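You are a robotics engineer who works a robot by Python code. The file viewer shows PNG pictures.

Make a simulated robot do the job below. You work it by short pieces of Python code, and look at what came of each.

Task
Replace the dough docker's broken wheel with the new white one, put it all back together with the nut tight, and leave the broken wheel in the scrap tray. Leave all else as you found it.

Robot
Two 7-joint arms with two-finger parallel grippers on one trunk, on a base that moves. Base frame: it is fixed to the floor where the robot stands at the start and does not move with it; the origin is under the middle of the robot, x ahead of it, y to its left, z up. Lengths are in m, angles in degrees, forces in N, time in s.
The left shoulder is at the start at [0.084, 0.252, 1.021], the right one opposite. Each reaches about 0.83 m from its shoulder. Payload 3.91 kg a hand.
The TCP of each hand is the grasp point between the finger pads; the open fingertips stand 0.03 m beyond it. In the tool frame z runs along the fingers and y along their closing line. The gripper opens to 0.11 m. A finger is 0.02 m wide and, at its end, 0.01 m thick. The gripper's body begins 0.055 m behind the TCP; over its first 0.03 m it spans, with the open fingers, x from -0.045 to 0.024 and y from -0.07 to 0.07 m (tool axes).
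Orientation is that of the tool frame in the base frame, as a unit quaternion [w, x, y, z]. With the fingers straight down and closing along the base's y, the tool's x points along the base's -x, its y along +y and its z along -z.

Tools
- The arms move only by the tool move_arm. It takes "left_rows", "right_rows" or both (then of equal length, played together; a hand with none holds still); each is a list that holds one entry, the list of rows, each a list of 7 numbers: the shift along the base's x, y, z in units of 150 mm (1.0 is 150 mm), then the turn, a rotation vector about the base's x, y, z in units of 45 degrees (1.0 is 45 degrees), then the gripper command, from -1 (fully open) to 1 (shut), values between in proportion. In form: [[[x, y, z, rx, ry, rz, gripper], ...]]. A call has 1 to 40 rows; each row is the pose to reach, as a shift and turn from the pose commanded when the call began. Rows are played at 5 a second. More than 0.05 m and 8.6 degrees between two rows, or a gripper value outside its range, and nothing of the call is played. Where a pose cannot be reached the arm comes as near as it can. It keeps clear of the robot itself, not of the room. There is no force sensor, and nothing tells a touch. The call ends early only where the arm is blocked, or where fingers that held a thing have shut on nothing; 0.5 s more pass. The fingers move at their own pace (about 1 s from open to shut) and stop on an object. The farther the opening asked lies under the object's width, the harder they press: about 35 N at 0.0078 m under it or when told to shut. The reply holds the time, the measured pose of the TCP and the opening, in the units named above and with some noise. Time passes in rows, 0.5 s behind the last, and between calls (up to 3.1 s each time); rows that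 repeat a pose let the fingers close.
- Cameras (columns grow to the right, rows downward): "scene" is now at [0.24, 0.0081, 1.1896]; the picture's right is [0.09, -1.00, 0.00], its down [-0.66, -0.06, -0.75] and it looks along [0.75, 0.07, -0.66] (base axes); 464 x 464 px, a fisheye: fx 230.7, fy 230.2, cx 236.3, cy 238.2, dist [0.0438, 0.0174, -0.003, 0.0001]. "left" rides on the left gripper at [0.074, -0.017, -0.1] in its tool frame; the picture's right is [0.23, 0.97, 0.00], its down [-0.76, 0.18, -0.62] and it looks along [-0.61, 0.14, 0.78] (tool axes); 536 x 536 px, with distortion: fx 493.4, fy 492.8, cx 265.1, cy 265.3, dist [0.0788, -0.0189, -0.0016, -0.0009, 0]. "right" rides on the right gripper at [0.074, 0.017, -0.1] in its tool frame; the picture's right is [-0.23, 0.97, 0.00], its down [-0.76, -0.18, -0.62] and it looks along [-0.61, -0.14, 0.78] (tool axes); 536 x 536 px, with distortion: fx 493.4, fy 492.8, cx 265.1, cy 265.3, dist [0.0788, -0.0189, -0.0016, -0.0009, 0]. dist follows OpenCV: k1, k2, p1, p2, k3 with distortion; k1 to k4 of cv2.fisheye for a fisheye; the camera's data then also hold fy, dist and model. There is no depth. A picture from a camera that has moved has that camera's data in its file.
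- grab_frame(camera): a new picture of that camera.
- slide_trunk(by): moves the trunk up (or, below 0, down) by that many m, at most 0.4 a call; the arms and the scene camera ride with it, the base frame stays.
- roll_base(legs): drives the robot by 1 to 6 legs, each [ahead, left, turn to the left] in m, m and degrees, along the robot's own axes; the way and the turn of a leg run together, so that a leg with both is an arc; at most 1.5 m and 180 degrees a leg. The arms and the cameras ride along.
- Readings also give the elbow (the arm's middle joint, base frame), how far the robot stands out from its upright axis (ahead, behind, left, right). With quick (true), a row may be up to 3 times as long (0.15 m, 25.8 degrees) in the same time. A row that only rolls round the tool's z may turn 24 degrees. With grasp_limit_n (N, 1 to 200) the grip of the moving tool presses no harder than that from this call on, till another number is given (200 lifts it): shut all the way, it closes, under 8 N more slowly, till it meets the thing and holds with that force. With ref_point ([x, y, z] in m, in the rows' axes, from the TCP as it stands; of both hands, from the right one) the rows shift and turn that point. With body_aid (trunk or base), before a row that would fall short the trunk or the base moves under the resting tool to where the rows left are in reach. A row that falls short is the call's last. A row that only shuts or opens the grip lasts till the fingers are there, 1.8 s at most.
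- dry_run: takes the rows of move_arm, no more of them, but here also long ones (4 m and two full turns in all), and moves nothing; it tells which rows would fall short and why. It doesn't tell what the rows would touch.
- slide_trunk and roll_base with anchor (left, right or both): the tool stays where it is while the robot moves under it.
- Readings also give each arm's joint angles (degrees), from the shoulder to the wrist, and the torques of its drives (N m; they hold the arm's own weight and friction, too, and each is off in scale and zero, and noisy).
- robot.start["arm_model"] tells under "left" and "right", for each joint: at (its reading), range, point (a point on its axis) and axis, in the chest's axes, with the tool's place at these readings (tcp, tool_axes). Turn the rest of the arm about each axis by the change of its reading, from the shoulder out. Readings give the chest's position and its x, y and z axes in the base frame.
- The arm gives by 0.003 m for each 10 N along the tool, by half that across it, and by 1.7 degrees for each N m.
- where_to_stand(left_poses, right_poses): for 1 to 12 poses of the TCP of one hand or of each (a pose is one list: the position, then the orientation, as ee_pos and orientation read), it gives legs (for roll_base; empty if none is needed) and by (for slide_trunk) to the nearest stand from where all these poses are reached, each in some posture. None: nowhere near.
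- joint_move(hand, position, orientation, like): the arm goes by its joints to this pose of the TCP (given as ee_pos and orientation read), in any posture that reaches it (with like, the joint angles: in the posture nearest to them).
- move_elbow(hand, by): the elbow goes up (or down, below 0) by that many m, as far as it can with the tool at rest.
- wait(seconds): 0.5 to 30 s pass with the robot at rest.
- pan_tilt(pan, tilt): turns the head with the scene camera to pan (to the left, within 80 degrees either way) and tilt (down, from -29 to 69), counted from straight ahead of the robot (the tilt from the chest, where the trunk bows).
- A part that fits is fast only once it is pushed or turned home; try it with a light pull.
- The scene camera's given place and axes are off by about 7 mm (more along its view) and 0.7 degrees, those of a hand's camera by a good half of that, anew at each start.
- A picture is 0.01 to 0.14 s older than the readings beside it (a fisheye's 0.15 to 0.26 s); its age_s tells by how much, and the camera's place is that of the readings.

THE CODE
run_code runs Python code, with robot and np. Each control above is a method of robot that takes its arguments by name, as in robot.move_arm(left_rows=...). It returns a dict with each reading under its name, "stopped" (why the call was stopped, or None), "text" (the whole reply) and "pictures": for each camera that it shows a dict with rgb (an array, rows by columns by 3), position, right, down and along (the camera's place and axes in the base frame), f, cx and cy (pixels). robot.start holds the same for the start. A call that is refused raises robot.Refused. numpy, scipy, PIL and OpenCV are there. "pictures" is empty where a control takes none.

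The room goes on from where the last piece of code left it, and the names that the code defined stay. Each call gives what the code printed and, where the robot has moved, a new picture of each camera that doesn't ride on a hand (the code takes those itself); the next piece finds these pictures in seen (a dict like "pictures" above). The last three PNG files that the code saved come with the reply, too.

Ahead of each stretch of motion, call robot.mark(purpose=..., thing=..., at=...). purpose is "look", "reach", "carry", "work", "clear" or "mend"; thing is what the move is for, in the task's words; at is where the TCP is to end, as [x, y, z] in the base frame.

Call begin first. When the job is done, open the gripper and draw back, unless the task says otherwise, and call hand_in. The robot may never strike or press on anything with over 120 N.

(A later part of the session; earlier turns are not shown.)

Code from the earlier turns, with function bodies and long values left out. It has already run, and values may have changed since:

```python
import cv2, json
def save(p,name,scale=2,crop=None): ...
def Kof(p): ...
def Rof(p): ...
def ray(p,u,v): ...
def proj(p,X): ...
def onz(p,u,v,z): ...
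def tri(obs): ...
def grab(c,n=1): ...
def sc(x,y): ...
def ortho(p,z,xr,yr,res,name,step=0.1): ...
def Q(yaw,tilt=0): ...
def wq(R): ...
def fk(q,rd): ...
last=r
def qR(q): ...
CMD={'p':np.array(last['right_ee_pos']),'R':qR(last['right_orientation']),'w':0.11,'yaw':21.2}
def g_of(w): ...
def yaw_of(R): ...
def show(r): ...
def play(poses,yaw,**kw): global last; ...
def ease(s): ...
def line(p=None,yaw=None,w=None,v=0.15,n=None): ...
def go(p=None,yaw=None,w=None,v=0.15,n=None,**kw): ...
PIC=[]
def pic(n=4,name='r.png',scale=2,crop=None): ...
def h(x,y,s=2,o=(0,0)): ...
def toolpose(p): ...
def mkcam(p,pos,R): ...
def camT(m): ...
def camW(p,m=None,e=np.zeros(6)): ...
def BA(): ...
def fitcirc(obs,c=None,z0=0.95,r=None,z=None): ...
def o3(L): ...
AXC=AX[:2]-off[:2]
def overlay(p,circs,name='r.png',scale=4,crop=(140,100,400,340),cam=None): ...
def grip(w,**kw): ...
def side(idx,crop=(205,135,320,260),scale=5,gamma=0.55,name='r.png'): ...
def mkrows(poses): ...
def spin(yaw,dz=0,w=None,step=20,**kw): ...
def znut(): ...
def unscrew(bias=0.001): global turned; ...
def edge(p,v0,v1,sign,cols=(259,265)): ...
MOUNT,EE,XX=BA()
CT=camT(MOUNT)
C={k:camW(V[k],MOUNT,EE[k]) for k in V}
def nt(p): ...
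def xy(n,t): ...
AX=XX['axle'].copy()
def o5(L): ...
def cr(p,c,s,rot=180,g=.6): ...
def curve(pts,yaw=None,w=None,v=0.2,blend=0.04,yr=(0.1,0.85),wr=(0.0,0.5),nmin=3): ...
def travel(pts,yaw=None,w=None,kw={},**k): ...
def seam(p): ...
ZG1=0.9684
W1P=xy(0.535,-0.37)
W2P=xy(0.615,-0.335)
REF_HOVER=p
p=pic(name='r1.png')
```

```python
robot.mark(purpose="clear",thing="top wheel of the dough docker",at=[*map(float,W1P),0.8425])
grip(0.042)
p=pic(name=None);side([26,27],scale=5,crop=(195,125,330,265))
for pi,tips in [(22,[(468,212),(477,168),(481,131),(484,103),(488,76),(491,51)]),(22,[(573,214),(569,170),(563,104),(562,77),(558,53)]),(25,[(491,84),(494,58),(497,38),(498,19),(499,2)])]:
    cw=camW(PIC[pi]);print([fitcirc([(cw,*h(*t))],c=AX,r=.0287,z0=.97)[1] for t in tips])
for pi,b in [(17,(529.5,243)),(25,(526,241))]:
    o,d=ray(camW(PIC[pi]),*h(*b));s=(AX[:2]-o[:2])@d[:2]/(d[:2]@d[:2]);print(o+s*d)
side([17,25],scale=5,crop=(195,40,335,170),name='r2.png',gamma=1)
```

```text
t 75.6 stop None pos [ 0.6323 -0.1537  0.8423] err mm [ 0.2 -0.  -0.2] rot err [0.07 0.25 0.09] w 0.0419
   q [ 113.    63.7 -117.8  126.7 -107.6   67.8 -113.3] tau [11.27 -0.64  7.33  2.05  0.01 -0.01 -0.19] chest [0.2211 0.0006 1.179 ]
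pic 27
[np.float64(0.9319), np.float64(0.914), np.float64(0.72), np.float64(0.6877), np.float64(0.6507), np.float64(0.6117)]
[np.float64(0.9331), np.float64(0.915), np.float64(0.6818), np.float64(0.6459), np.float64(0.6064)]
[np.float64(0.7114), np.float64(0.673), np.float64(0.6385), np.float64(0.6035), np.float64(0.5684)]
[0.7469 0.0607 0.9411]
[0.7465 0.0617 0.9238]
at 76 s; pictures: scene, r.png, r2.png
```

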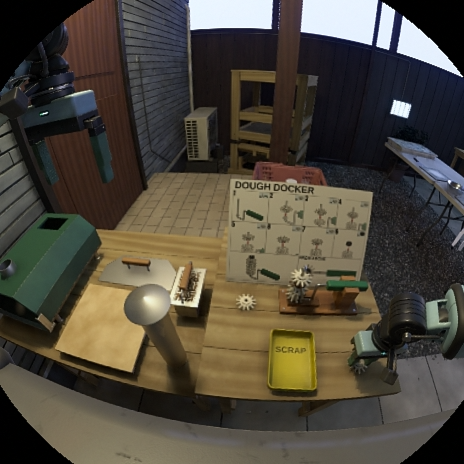

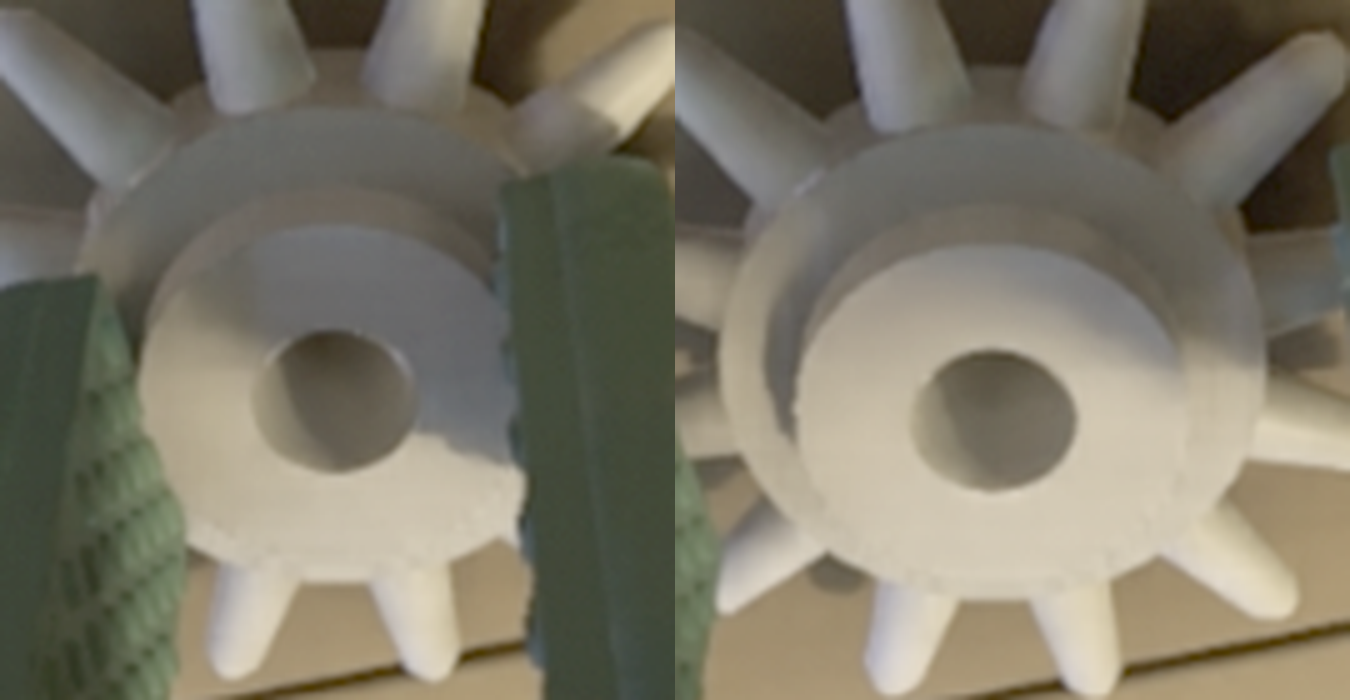

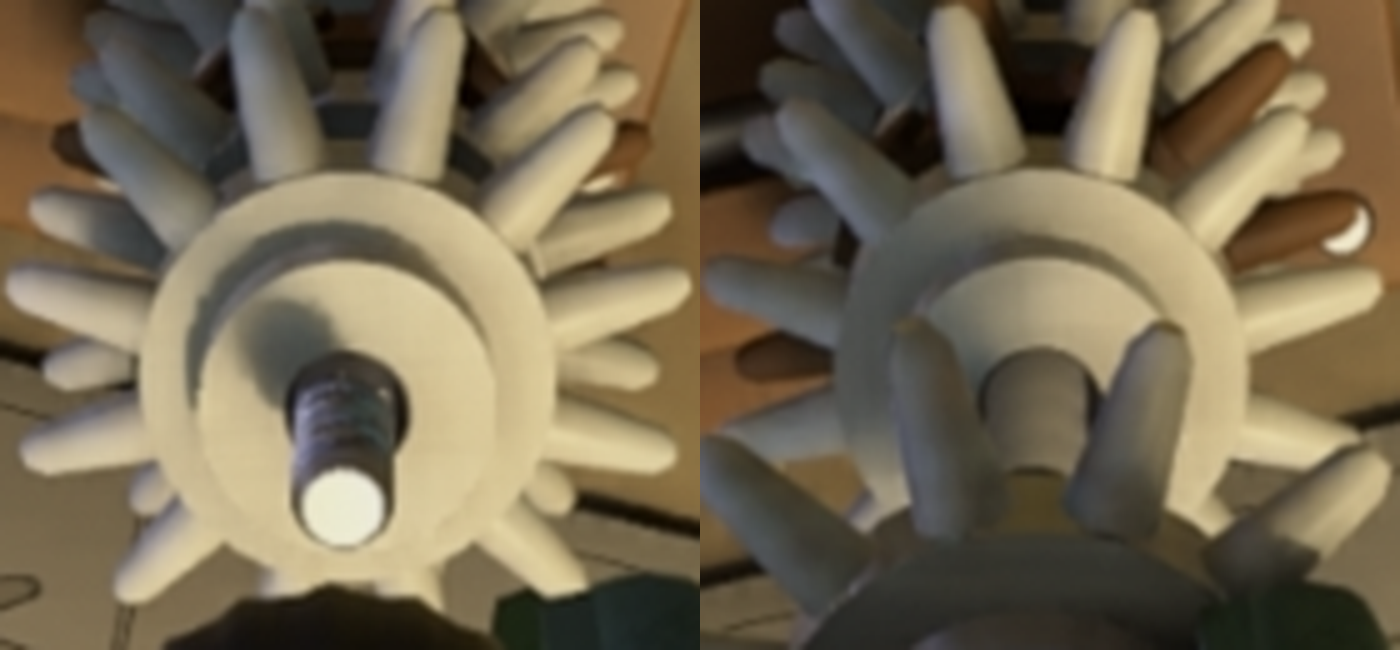

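```python
ZG2=ZG1-0.0178
robot.mark(purpose="reach",thing="second wheel of the dough docker",at=[*map(float,AXC),ZG2])
travel([[*W1P,0.92],[*xy(0.66,-0.26),1.015],[*AXC,1.015],[*AXC,ZG2]],21,blend=0.025)
p=pic(name=None)
overlay(p,[([0,0,.0267],.012),([0,0,.0267],.005),([0,0,.0325],.0169)])
grip(0.0)
p=pic(name='r1.png')
```

```text
t 79.0 stop None pos [0.7473 0.06   0.949 ] err mm [ 0.1 -0.1 -1.6] rot err [0.07 0.25 0.09] w 0.0419
   q [ 119.8   26.6 -105.    86.3  -83.2   78.4 -121.6] tau [18.85 -0.74  8.55 -0.63 -0.04  0.   -0.11] chest [0.2211 0.0005 1.1789]
pic 28
t 80.1 stop None pos [0.7473 0.0599 0.9492] err mm [ 0.1 -0.2 -1.4] rot err [0.18 0.27 0.09] w 0.0231
   q [ 119.9   26.7 -104.9   86.4  -83.2   78.3 -121.6] tau [19.15 -0.73  8.59 -1.02  0.04  0.07 -0.17] chest [0.2211 0.0006 1.1789]
pic 29
at 80 s; pictures: scene, r.png, r1.png
```

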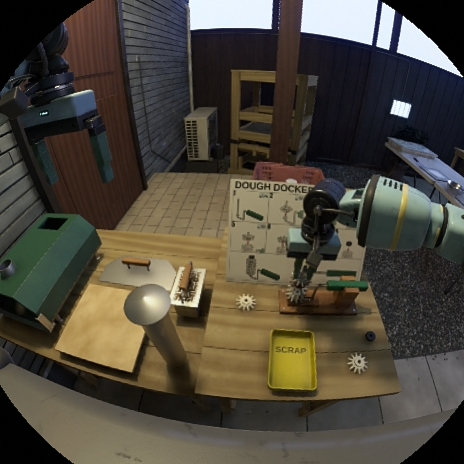

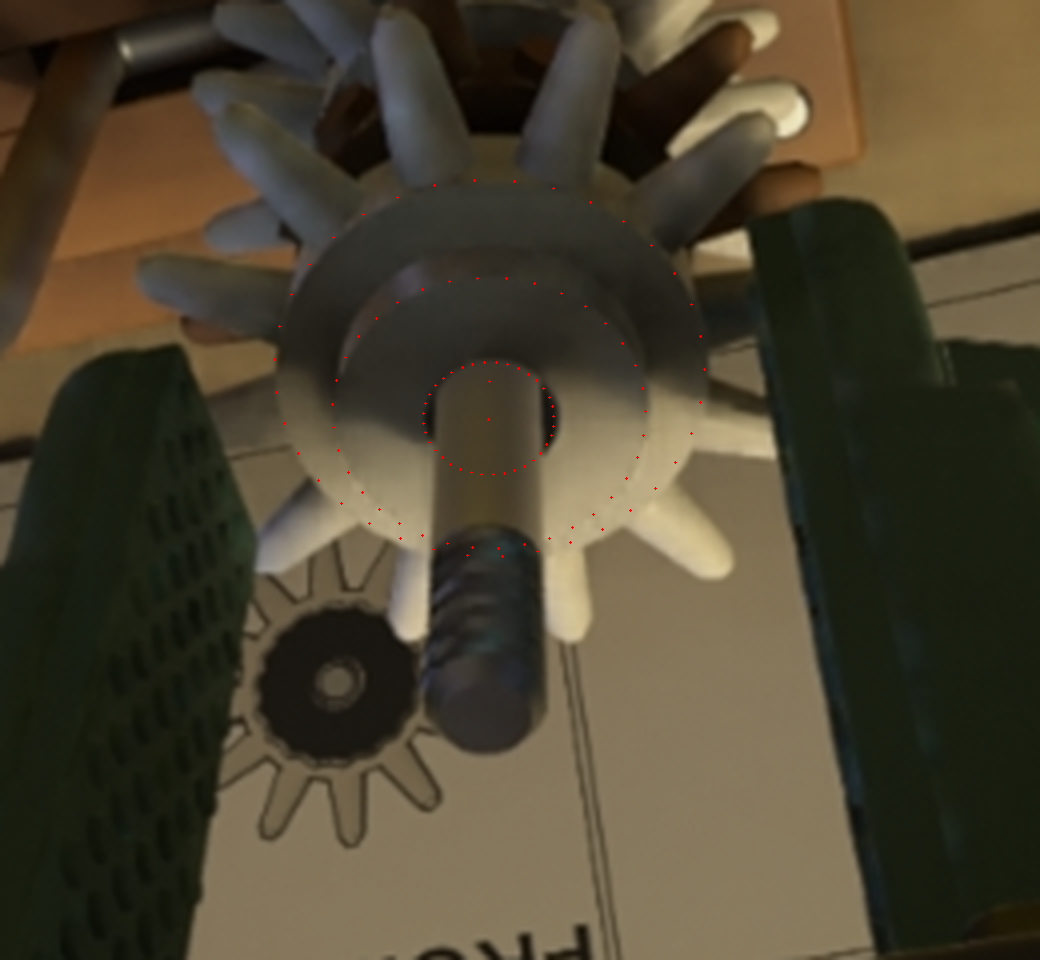

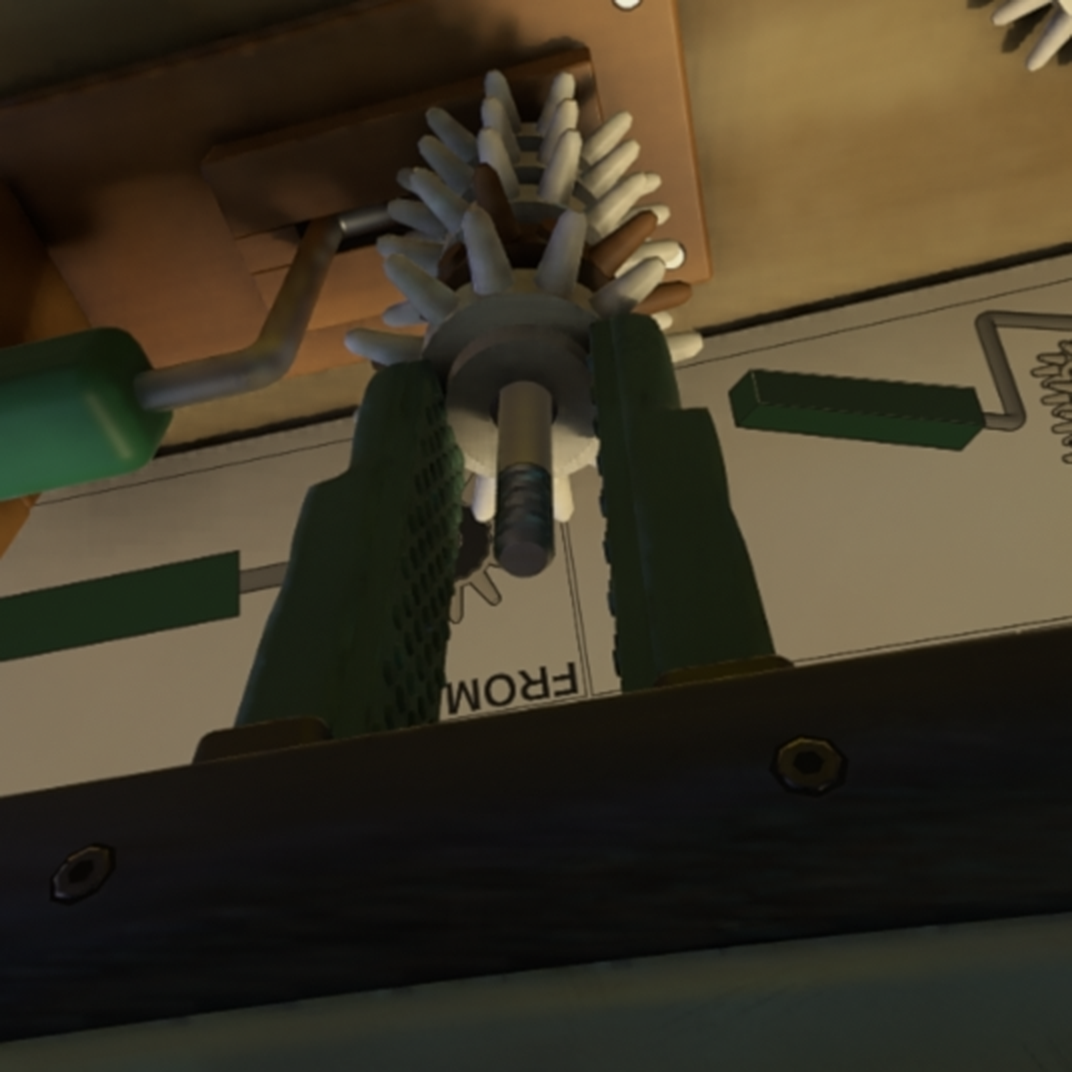

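```python
robot.mark(purpose="carry",thing="second wheel of the dough docker",at=[*map(float,W2P),0.8432])
go([*AXC,1.014],v=0.06)
p=pic(name='r0.png')
def shift(a,b,box):
    x0,y0,x1,y1=box
    A=cv2.cvtColor(a['rgb'],cv2.COLOR_RGB2GRAY).astype(np.float32);B=cv2.cvtColor(b['rgb'],cv2.COLOR_RGB2GRAY).astype(np.float32)
    m=15;R=cv2.matchTemplate(B[y0-m:y1+m,x0-m:x1+m],A[y0:y1,x0:x1],cv2.TM_CCOEFF_NORMED)
    j,i=np.unravel_index(np.argmax(R[1:-1,1:-1]),R[1:-1,1:-1].shape);j+=1;i+=1
    f=lambda l,c,r:.5*(l-r)/(l-2*c+r)
    return np.array([i-m+f(*R[j,i-1:i+2]),j-m+f(*R[j-1:j+2,i]),R[j,i]]).round(2)
HB=(70,55,205,150)
sh=shift(REF_HOVER,p,HB);print('handle',sh,'sheet',shift(REF_HOVER,p,(345,100,480,175)))
if sh[2]>.8 and np.abs(sh[:2]).max()<4 and last['right_gripper_width']>.02:
    travel([[*xy(0.69,-0.23),1.03],[*W2P,0.97],[*W2P,0.8432]],21,v=0.17)
    p=pic(name='r1.png')
```

```text
t 82.0 stop None pos [0.7476 0.0595 1.015 ] err mm [ 0.4 -0.6  1. ] rot err [0.18 0.27 0.09] w 0.0231
   q [ 126.1   27.  -103.    86.4  -78.1   83.6 -122.3] tau [19.05 -1.31  8.44 -1.77  0.06  0.11 -0.24] chest [0.2221 0.0006 1.1778]
pic 30
handle [0.96 0.13 0.99] sheet [ 0.02 -0.06  1.  ]
t 85.2 stop None pos [ 0.6955 -0.0918  0.8431] err mm [ 1.3  0.6 -0.1] rot err [0.09 0.13 0.09] w 0.0231
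   q [ 113.4   50.9 -114.4  111.1  -99.2   67.2 -117.7] tau [14.09 -1.33  7.85  0.19  0.   -0.11 -0.23] chest [0.2214 0.0003 1.1778]
pic 31
at 85 s; pictures: scene, r0.png, r1.png
```

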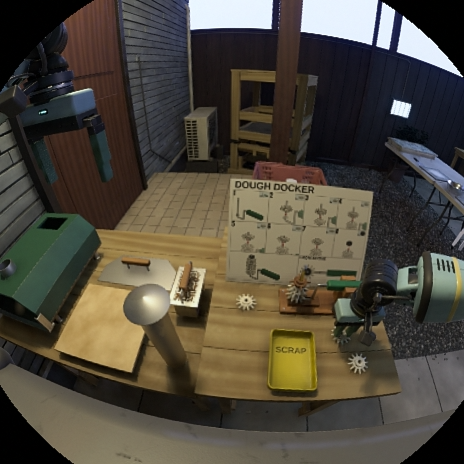

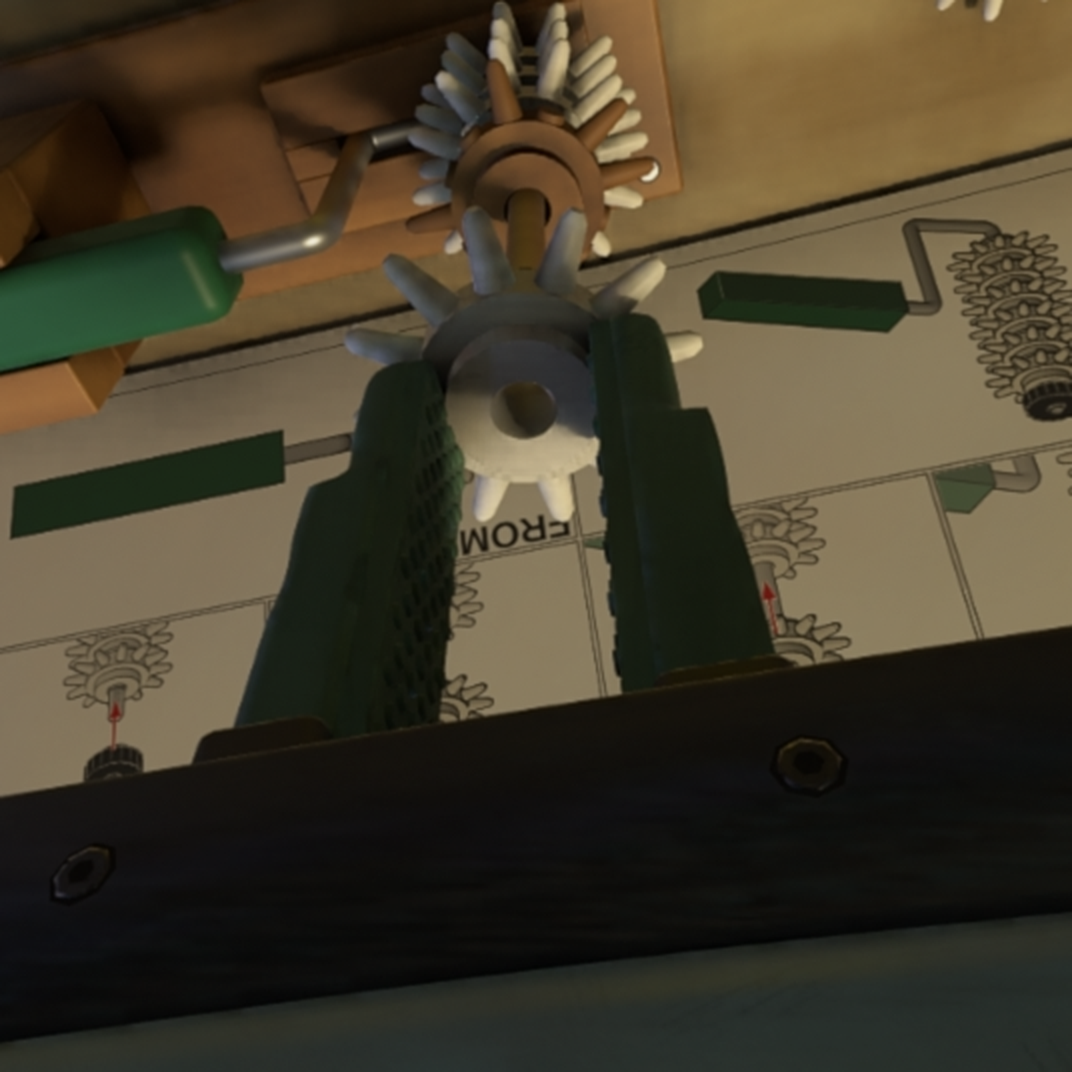

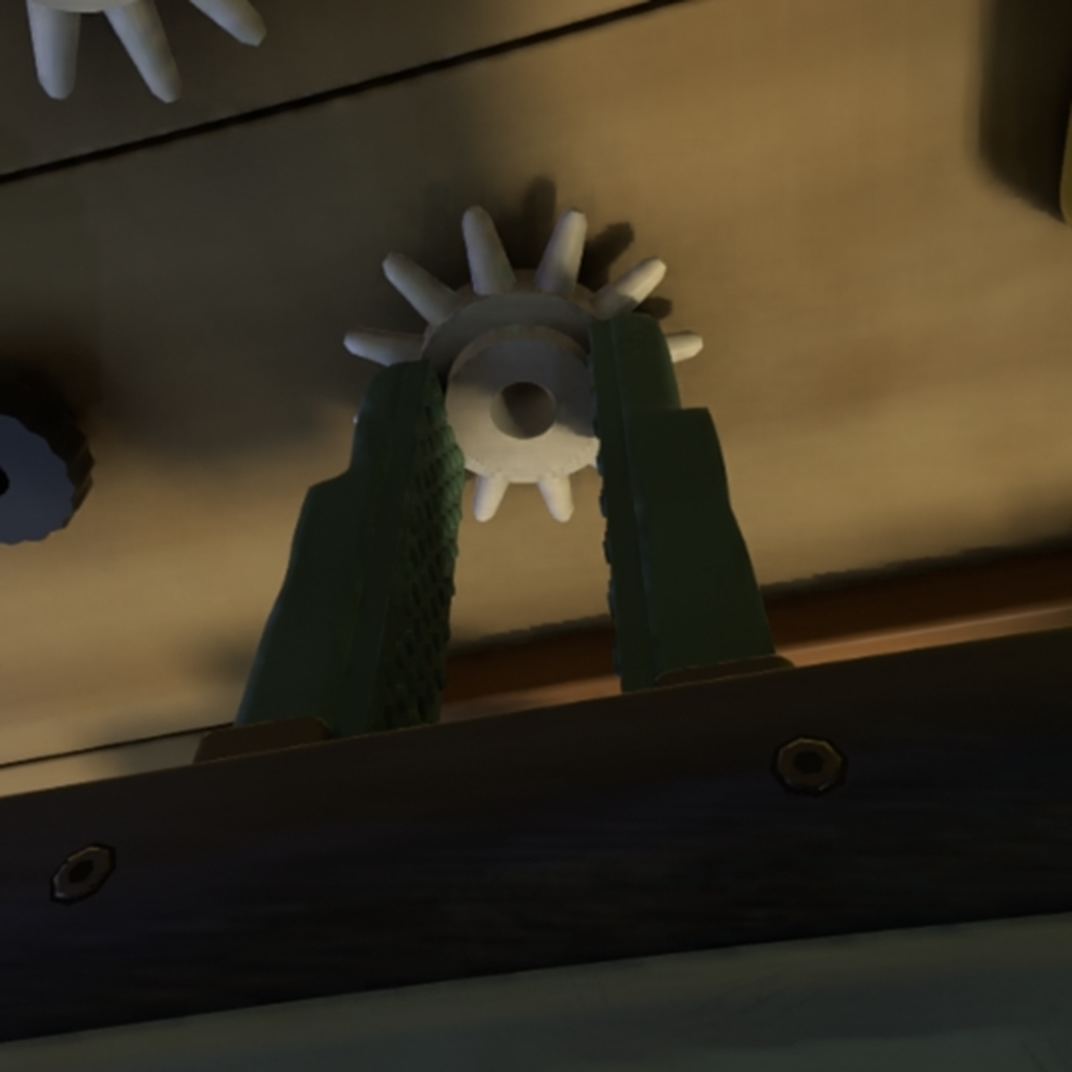

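```python
robot.mark(purpose="clear",thing="second wheel of the dough docker",at=[*map(float,W2P),0.8432])
grip(0.042)
p=pic(name=None);REL2=p
ZG3=ZG2-0.018
robot.mark(purpose="reach",thing="broken wheel",at=[*map(float,AXC),ZG3])
travel([[*W2P,0.95],[*xy(0.66,-0.27),1.015],[*AXC,1.015],[*AXC,ZG3]],21,blend=0.025)
p=pic(name=None)
overlay(p,[([0,0,.0267],.012),([0,0,.0267],.005),([0,0,.0325],.0169)])
grip(0.0)
p=pic(name='r1.png')
```

```text
t 85.8 stop None pos [ 0.6955 -0.0917  0.8431] err mm [ 1.3  0.7 -0.1] rot err [0.09 0.13 0.09] w 0.0418
   q [ 113.4   50.9 -114.4  111.1  -99.2   67.2 -117.8] tau [14.95 -0.97  7.81  0.98  0.05  0.1  -0.16] chest [0.2215 0.0004 1.1778]
pic 32
t 89.1 stop None pos [0.7466 0.0615 0.9317] err mm [-0.6  1.4 -0.9] rot err [0.09 0.13 0.09] w 0.0418
   q [ 118.5   26.1 -106.3   85.7  -84.    76.4 -121.7] tau [19.13 -1.26  8.15 -0.62 -0.09 -0.05 -0.12] chest [ 0.2217 -0.0003  1.1793]
pic 33
t 90.0 stop None pos [0.7467 0.0613 0.9321] err mm [-0.5  1.2 -0.5] rot err [0.09 0.13 0.09] w 0.023
   q [ 118.5   26.2 -106.3   85.8  -84.1   76.4 -121.6] tau [19.42 -1.12  8.21 -0.79  0.    0.08 -0.18] chest [ 0.2218 -0.0003  1.1792]
pic 34
at 90 s; pictures: scene, r.png, r1.png
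```

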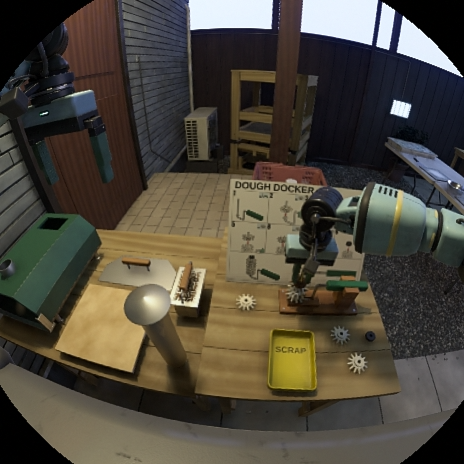

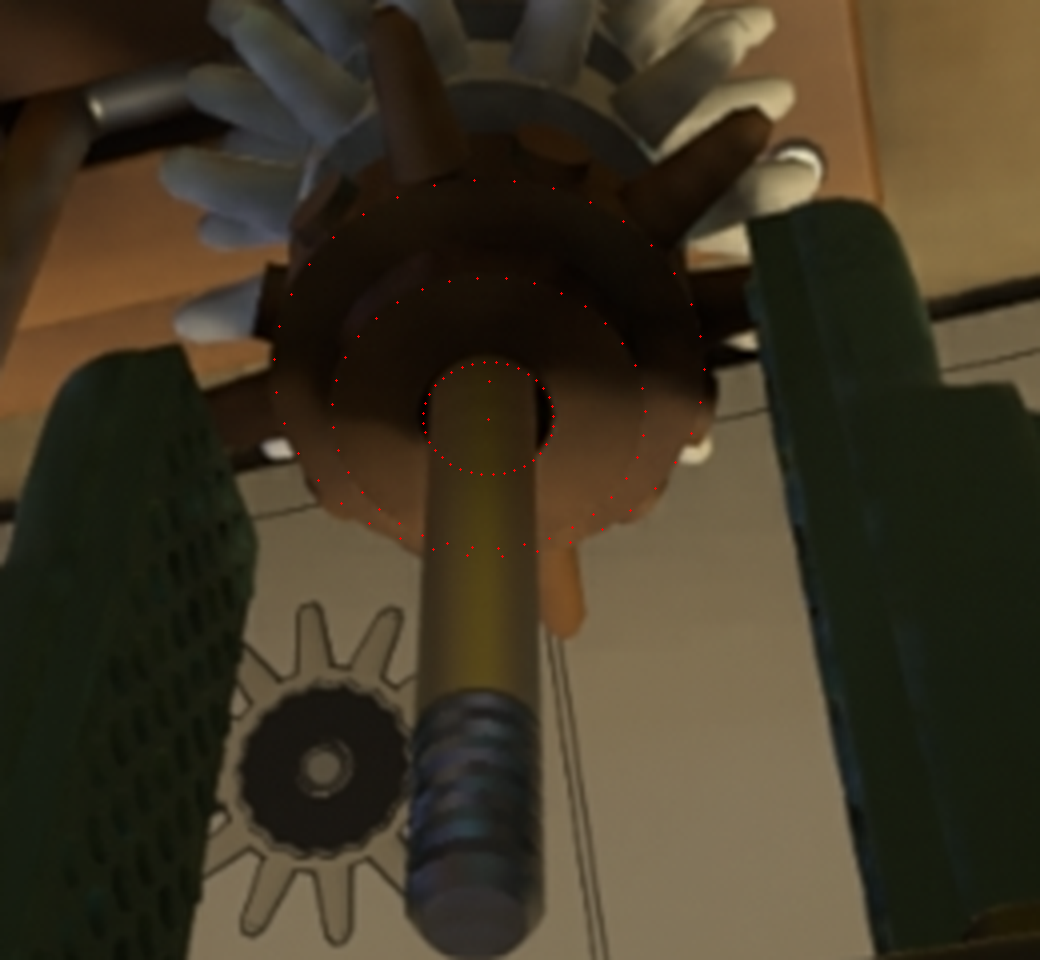

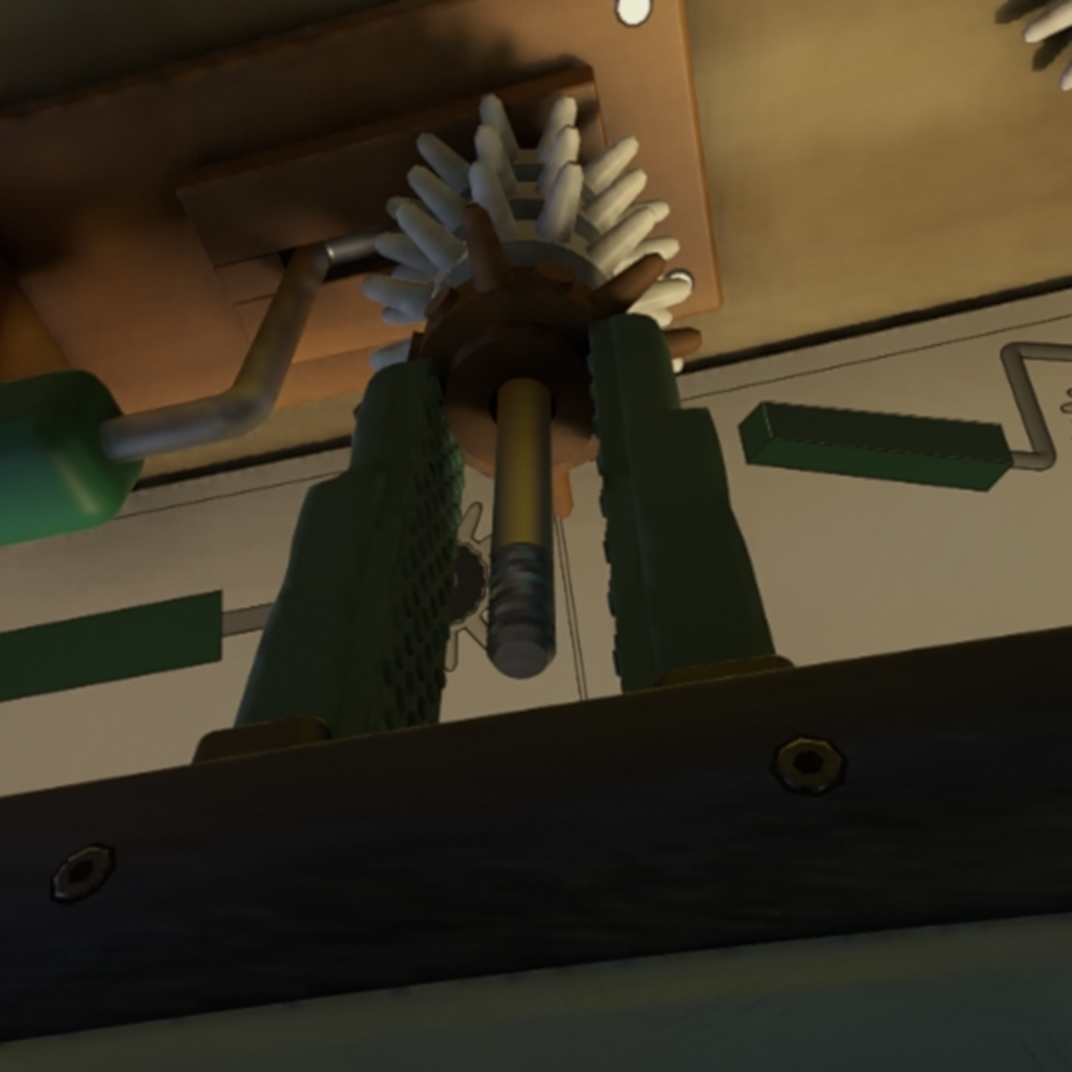

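```python
TRP=xy(0.552,-0.198)
robot.mark(purpose="carry",thing="broken wheel",at=[*map(float,TRP),0.847])
go([*AXC,1.014],v=0.07)
p=pic(name='r0.png');HOV3=p
sh=shift(REF_HOVER,p,HB);print('handle',sh,'sheet',shift(REF_HOVER,p,(345,100,480,175)))
if sh[2]>.8 and np.abs(sh[:2]).max()<4 and last['right_gripper_width']>.02:
    travel([[*xy(0.68,-0.208),1.03],[*TRP,0.95],[*TRP,0.8468]],21,v=0.18)
    p=pic(name='r1.png')
```

```text
t 92.1 stop None pos [0.7459 0.0613 1.0137] err mm [-1.3  1.2 -0.3] rot err [0.09 0.13 0.09] w 0.023
   q [ 125.    26.9 -101.8   86.1  -79.    84.3 -122.3] tau [19.27 -1.68  8.67 -1.64  0.1   0.15 -0.23] chest [ 0.2217 -0.0004  1.1792]
pic 35
handle [-1.14 -1.32  0.97] sheet [-0.96 -0.76  0.98]
t 94.8 stop None pos [0.5873 0.0134 0.8474] err mm [1.  0.4 0.6] rot err [0.09 0.13 0.09] w 0.023
   q [ 113.6   31.5 -115.3  119.3 -102.8   68.   -89.6] tau [14.82 -1.46  7.3   0.85  0.03  0.09 -0.22] chest [ 0.2215 -0.0001  1.1778]
pic 36
at 95 s; pictures: scene, r0.png, r1.png
```

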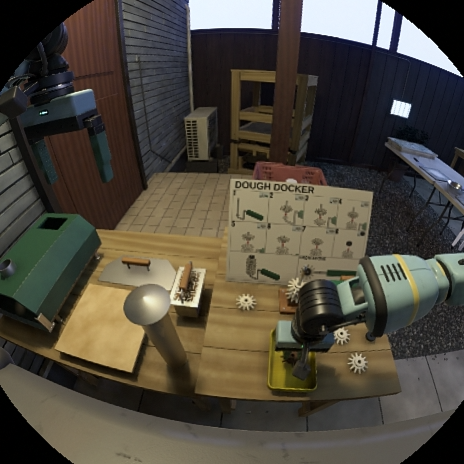

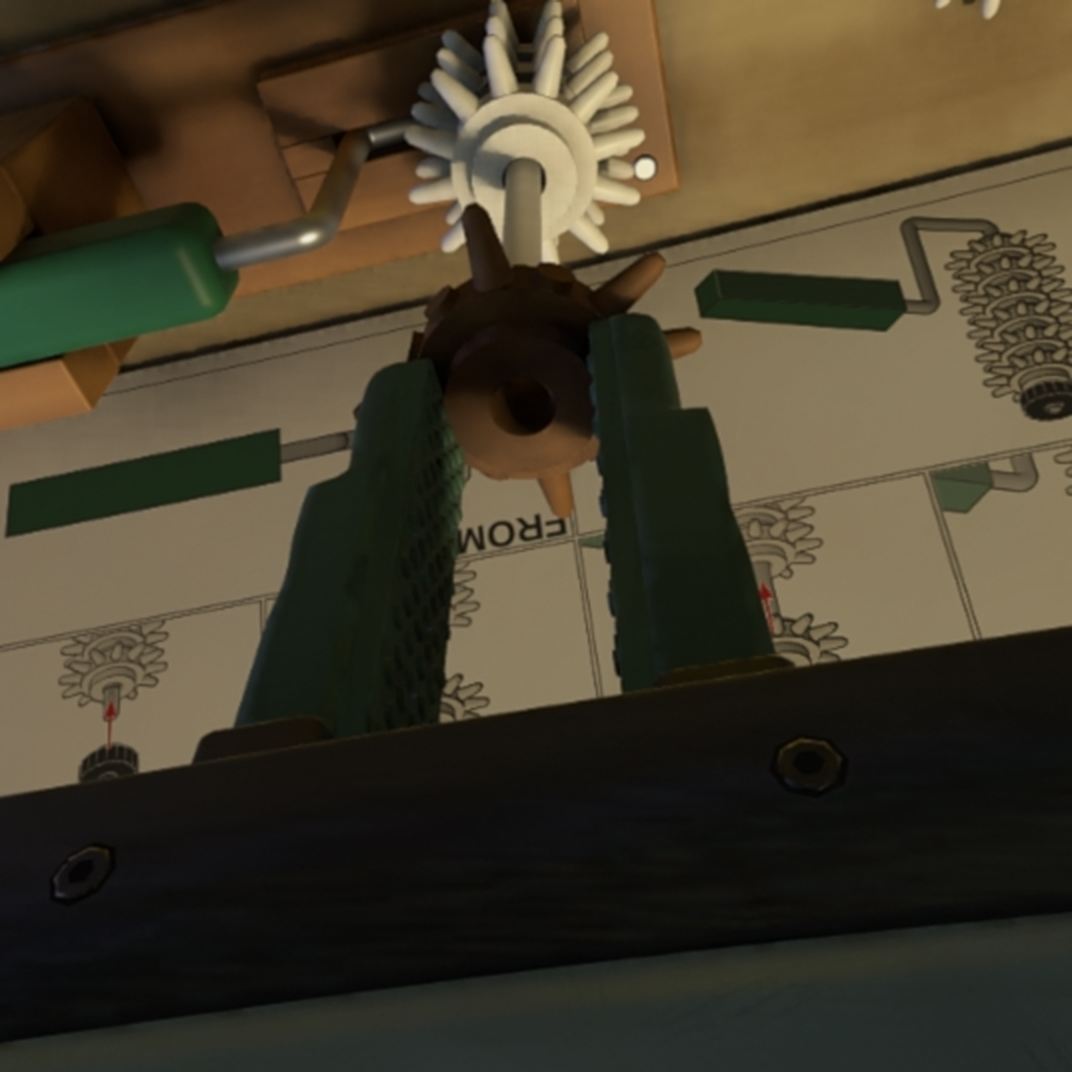

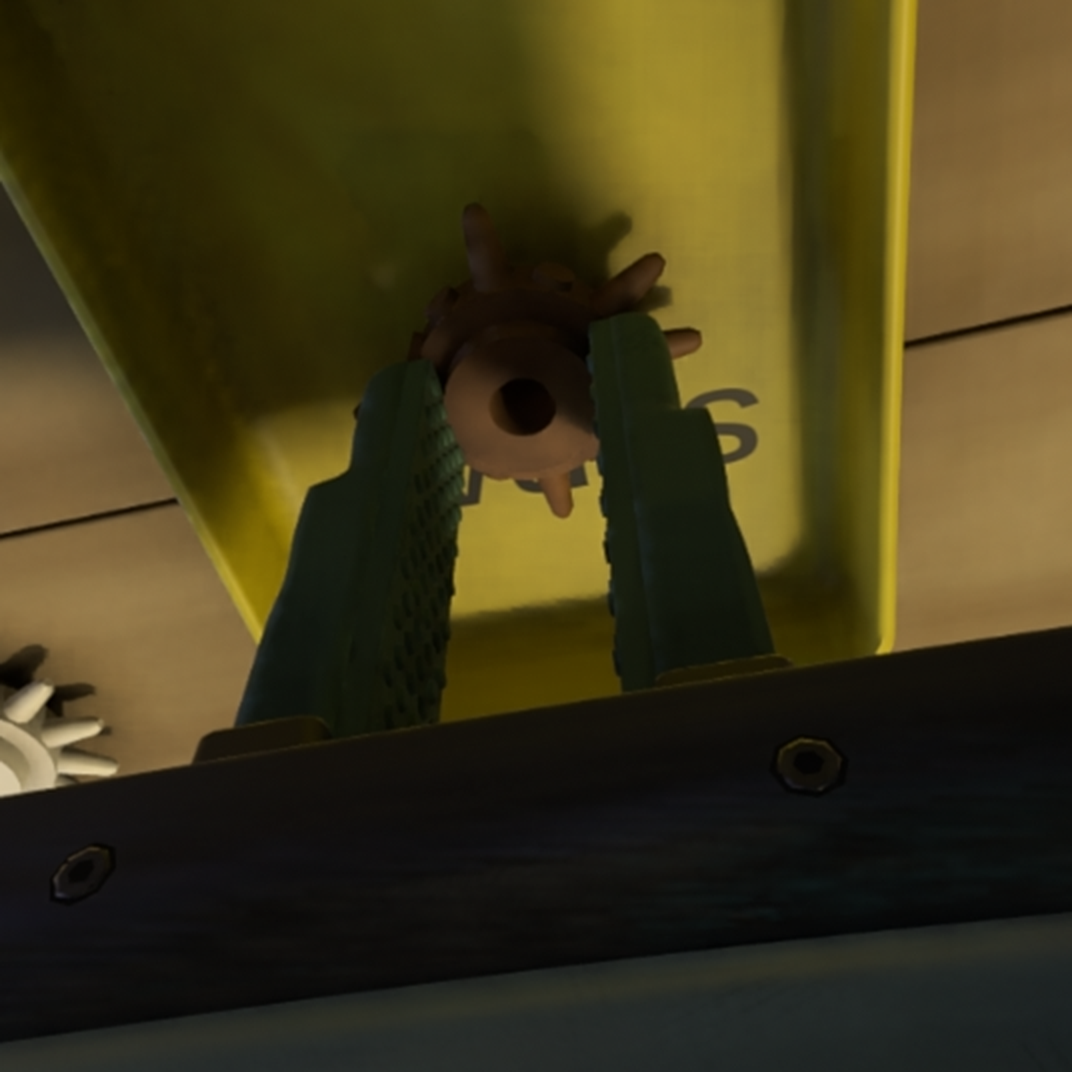

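```python
robot.mark(purpose="clear",thing="broken wheel",at=[*map(float,TRP),0.847])
grip(0.042)
p=pic(name='r0.png')
def phase(cam,tips,c,z):
    a=[np.arctan2(*(onz(cam,*h(*t),z)[:2]-c[:2])[::-1]) for t in tips];return np.degrees(np.angle(np.mean(np.exp(12j*np.array(a))))/12)
pn=phase(C[7],[(930,223),(983,220),(1028,243),(1044,283),(1032,328),(996,370),(947,393),(898,396),(859,379),(841,344),(846,301),(878,255)],XX['new'],.807)
ps_=phase(camW(PIC[25]),[(491,84),(565,84),(631,127),(662,193),(391,190),(424,124)],AX,.915)
YN=21+((pn-ps_+15)%30-15);print(pn,ps_,YN)
NEWP=XX['new'][:2]+(AXC-AX[:2])
robot.mark(purpose="reach",thing="new white wheel",at=[*map(float,NEWP),0.8435])
travel([[*TRP,0.905],[*xy(0.635,-0.10),0.91],[*NEWP,0.90],[*NEWP,0.865]],YN,blend=0.025,v=0.17,yr=(.3,.8))
p=pic(name='r1.png')
dz=0.865-0.8432
overlay(p,[([0,0,.0267+dz],.012),([0,0,.0267+dz],.005),([0,0,.0325+dz],.0169)],crop=(140,70,400,310))
```

```text
t 95.4 stop None pos [0.5864 0.0134 0.8459] err mm [ 0.1  0.4 -0.9] rot err [0.09 0.13 0.09] w 0.0419
   q [ 113.5   31.4 -115.4  119.1 -103.    67.9  -89.6] tau [14.84 -0.68  7.43  1.06 -0.03 -0.04 -0.17] chest [ 0.2217 -0.      1.1778]
pic 37
10.917907931876583 -8.900344840611643 10.818252772488222
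t 98.4 stop None pos [0.6873 0.181  0.8656] err mm [0.7 0.1 0.6] rot err [-0.02  0.23 -0.04] w 0.0419
   q [ 109.9    5.7 -106.1   71.2  -87.7   73.4 -104.1] tau [19.99 -1.95  8.04 -0.83 -0.01  0.03 -0.18] chest [ 0.2215 -0.0001  1.1782]
pic 38
at 98 s; pictures: scene, r0.png, r1.png, r.png
```

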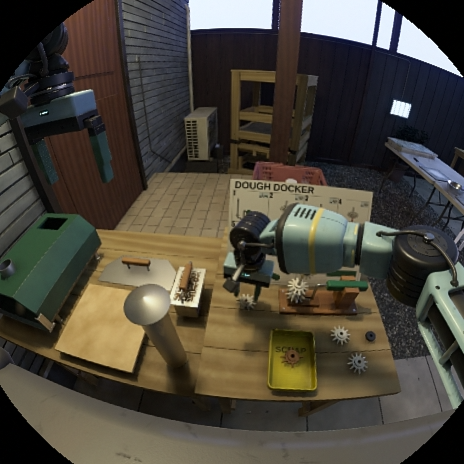

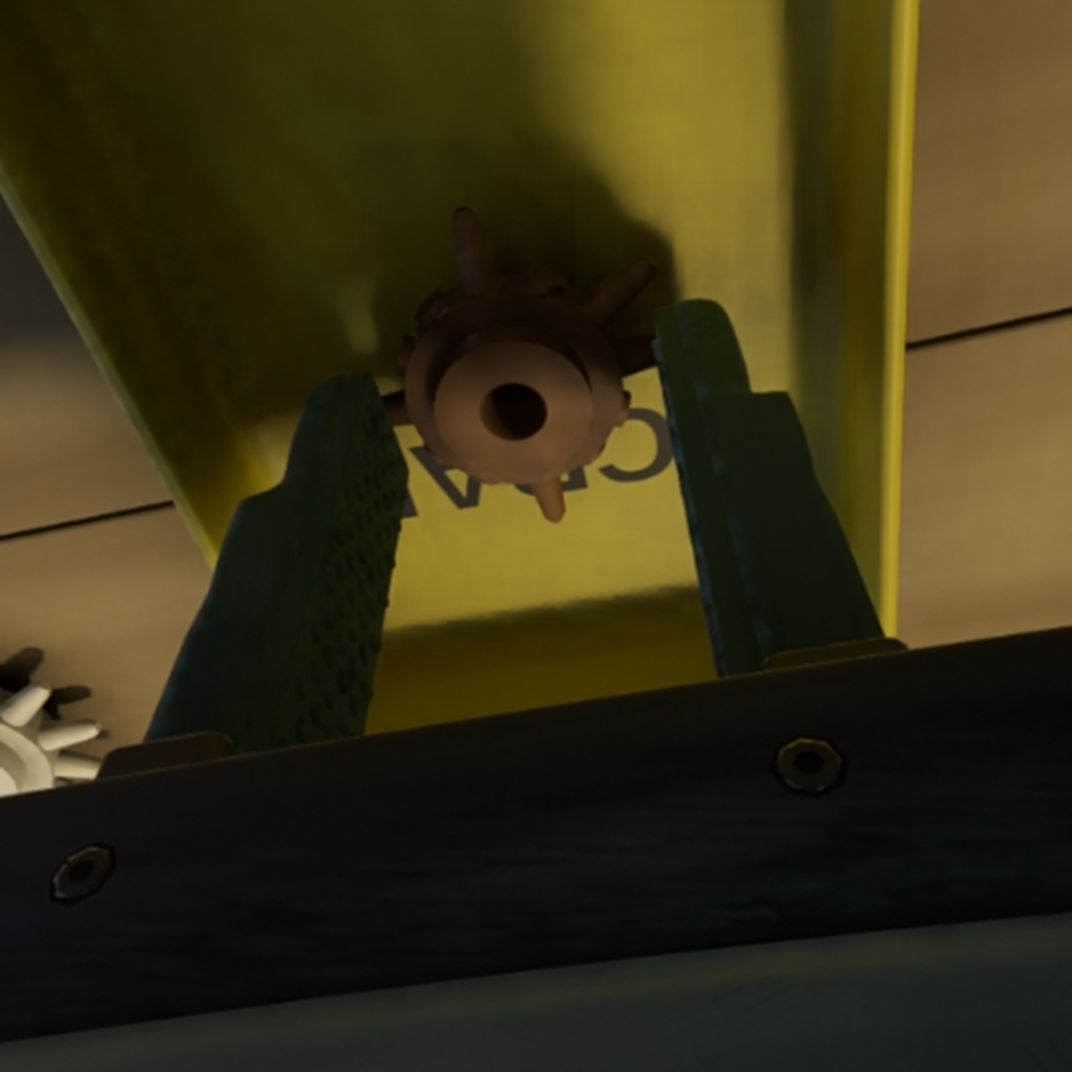

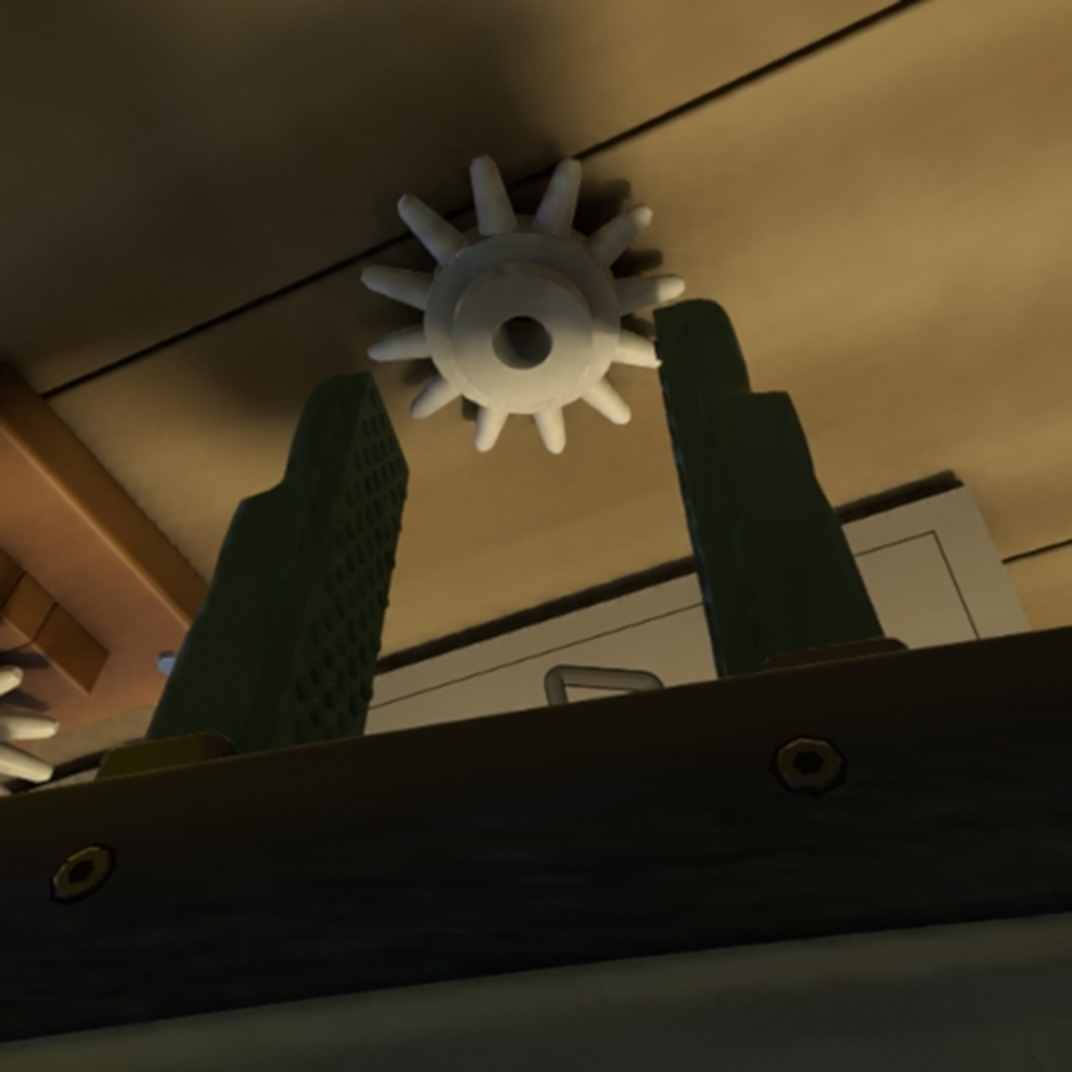

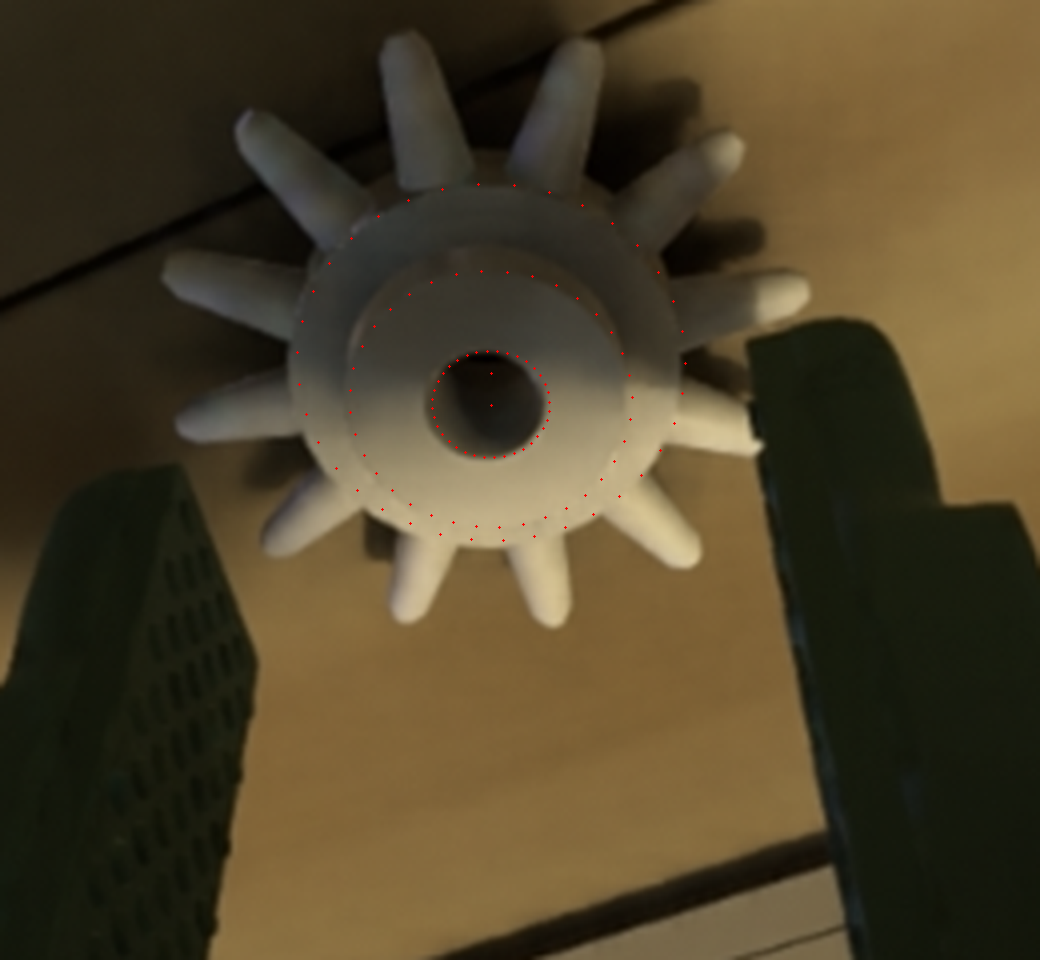

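```python
def tooloff(uv,zt):
    e=onz(CT,*uv,zt);e[2]=0;return CMD['R'].apply(e)[:2]
d=tooloff(h(485,406,4,(140,70)),.0267+dz);print(d*1e3)
go([*(NEWP+d),0.8435],v=0.05)
p=pic(name=None)
overlay(p,[([0,0,.0267],.012),([0,0,.0267],.005),([0,0,.0325],.0169)],name='r0.png')
grip(0.0)
p=pic(name=None)
overlay(p,[([0,0,.0267],.012),([0,0,.0267],.005),([0,0,.0325],.0169)])
WB=(228,140,292,262)
print(shift(PIC[31],p,WB))
```

```text
[ 0.0858 -0.4831]
t 99.5 stop None pos [0.6859 0.1803 0.8436] err mm [-0.8 -0.1  0.1] rot err [-0.02  0.23 -0.04] w 0.0419
   q [ 107.8    5.1 -107.    69.7  -88.9   71.7 -104.5] tau [19.93 -1.98  7.65 -0.32 -0.02  0.03 -0.16] chest [ 0.2215 -0.0001  1.1782]
pic 39
t 100.7 stop None pos [0.6858 0.1804 0.8436] err mm [-0.9 -0.   0.1] rot err [-0.02  0.23  0.09] w 0.0219
   q [ 107.8    5.1 -107.    69.7  -88.9   71.7 -104.4] tau [19.83 -1.73  7.82 -0.21  0.03  0.03 -0.19] chest [ 0.2214 -0.0001  1.1782]
pic 40
[0.59 1.69 0.92]
at 101 s; pictures: scene, r0.png, r.png
```

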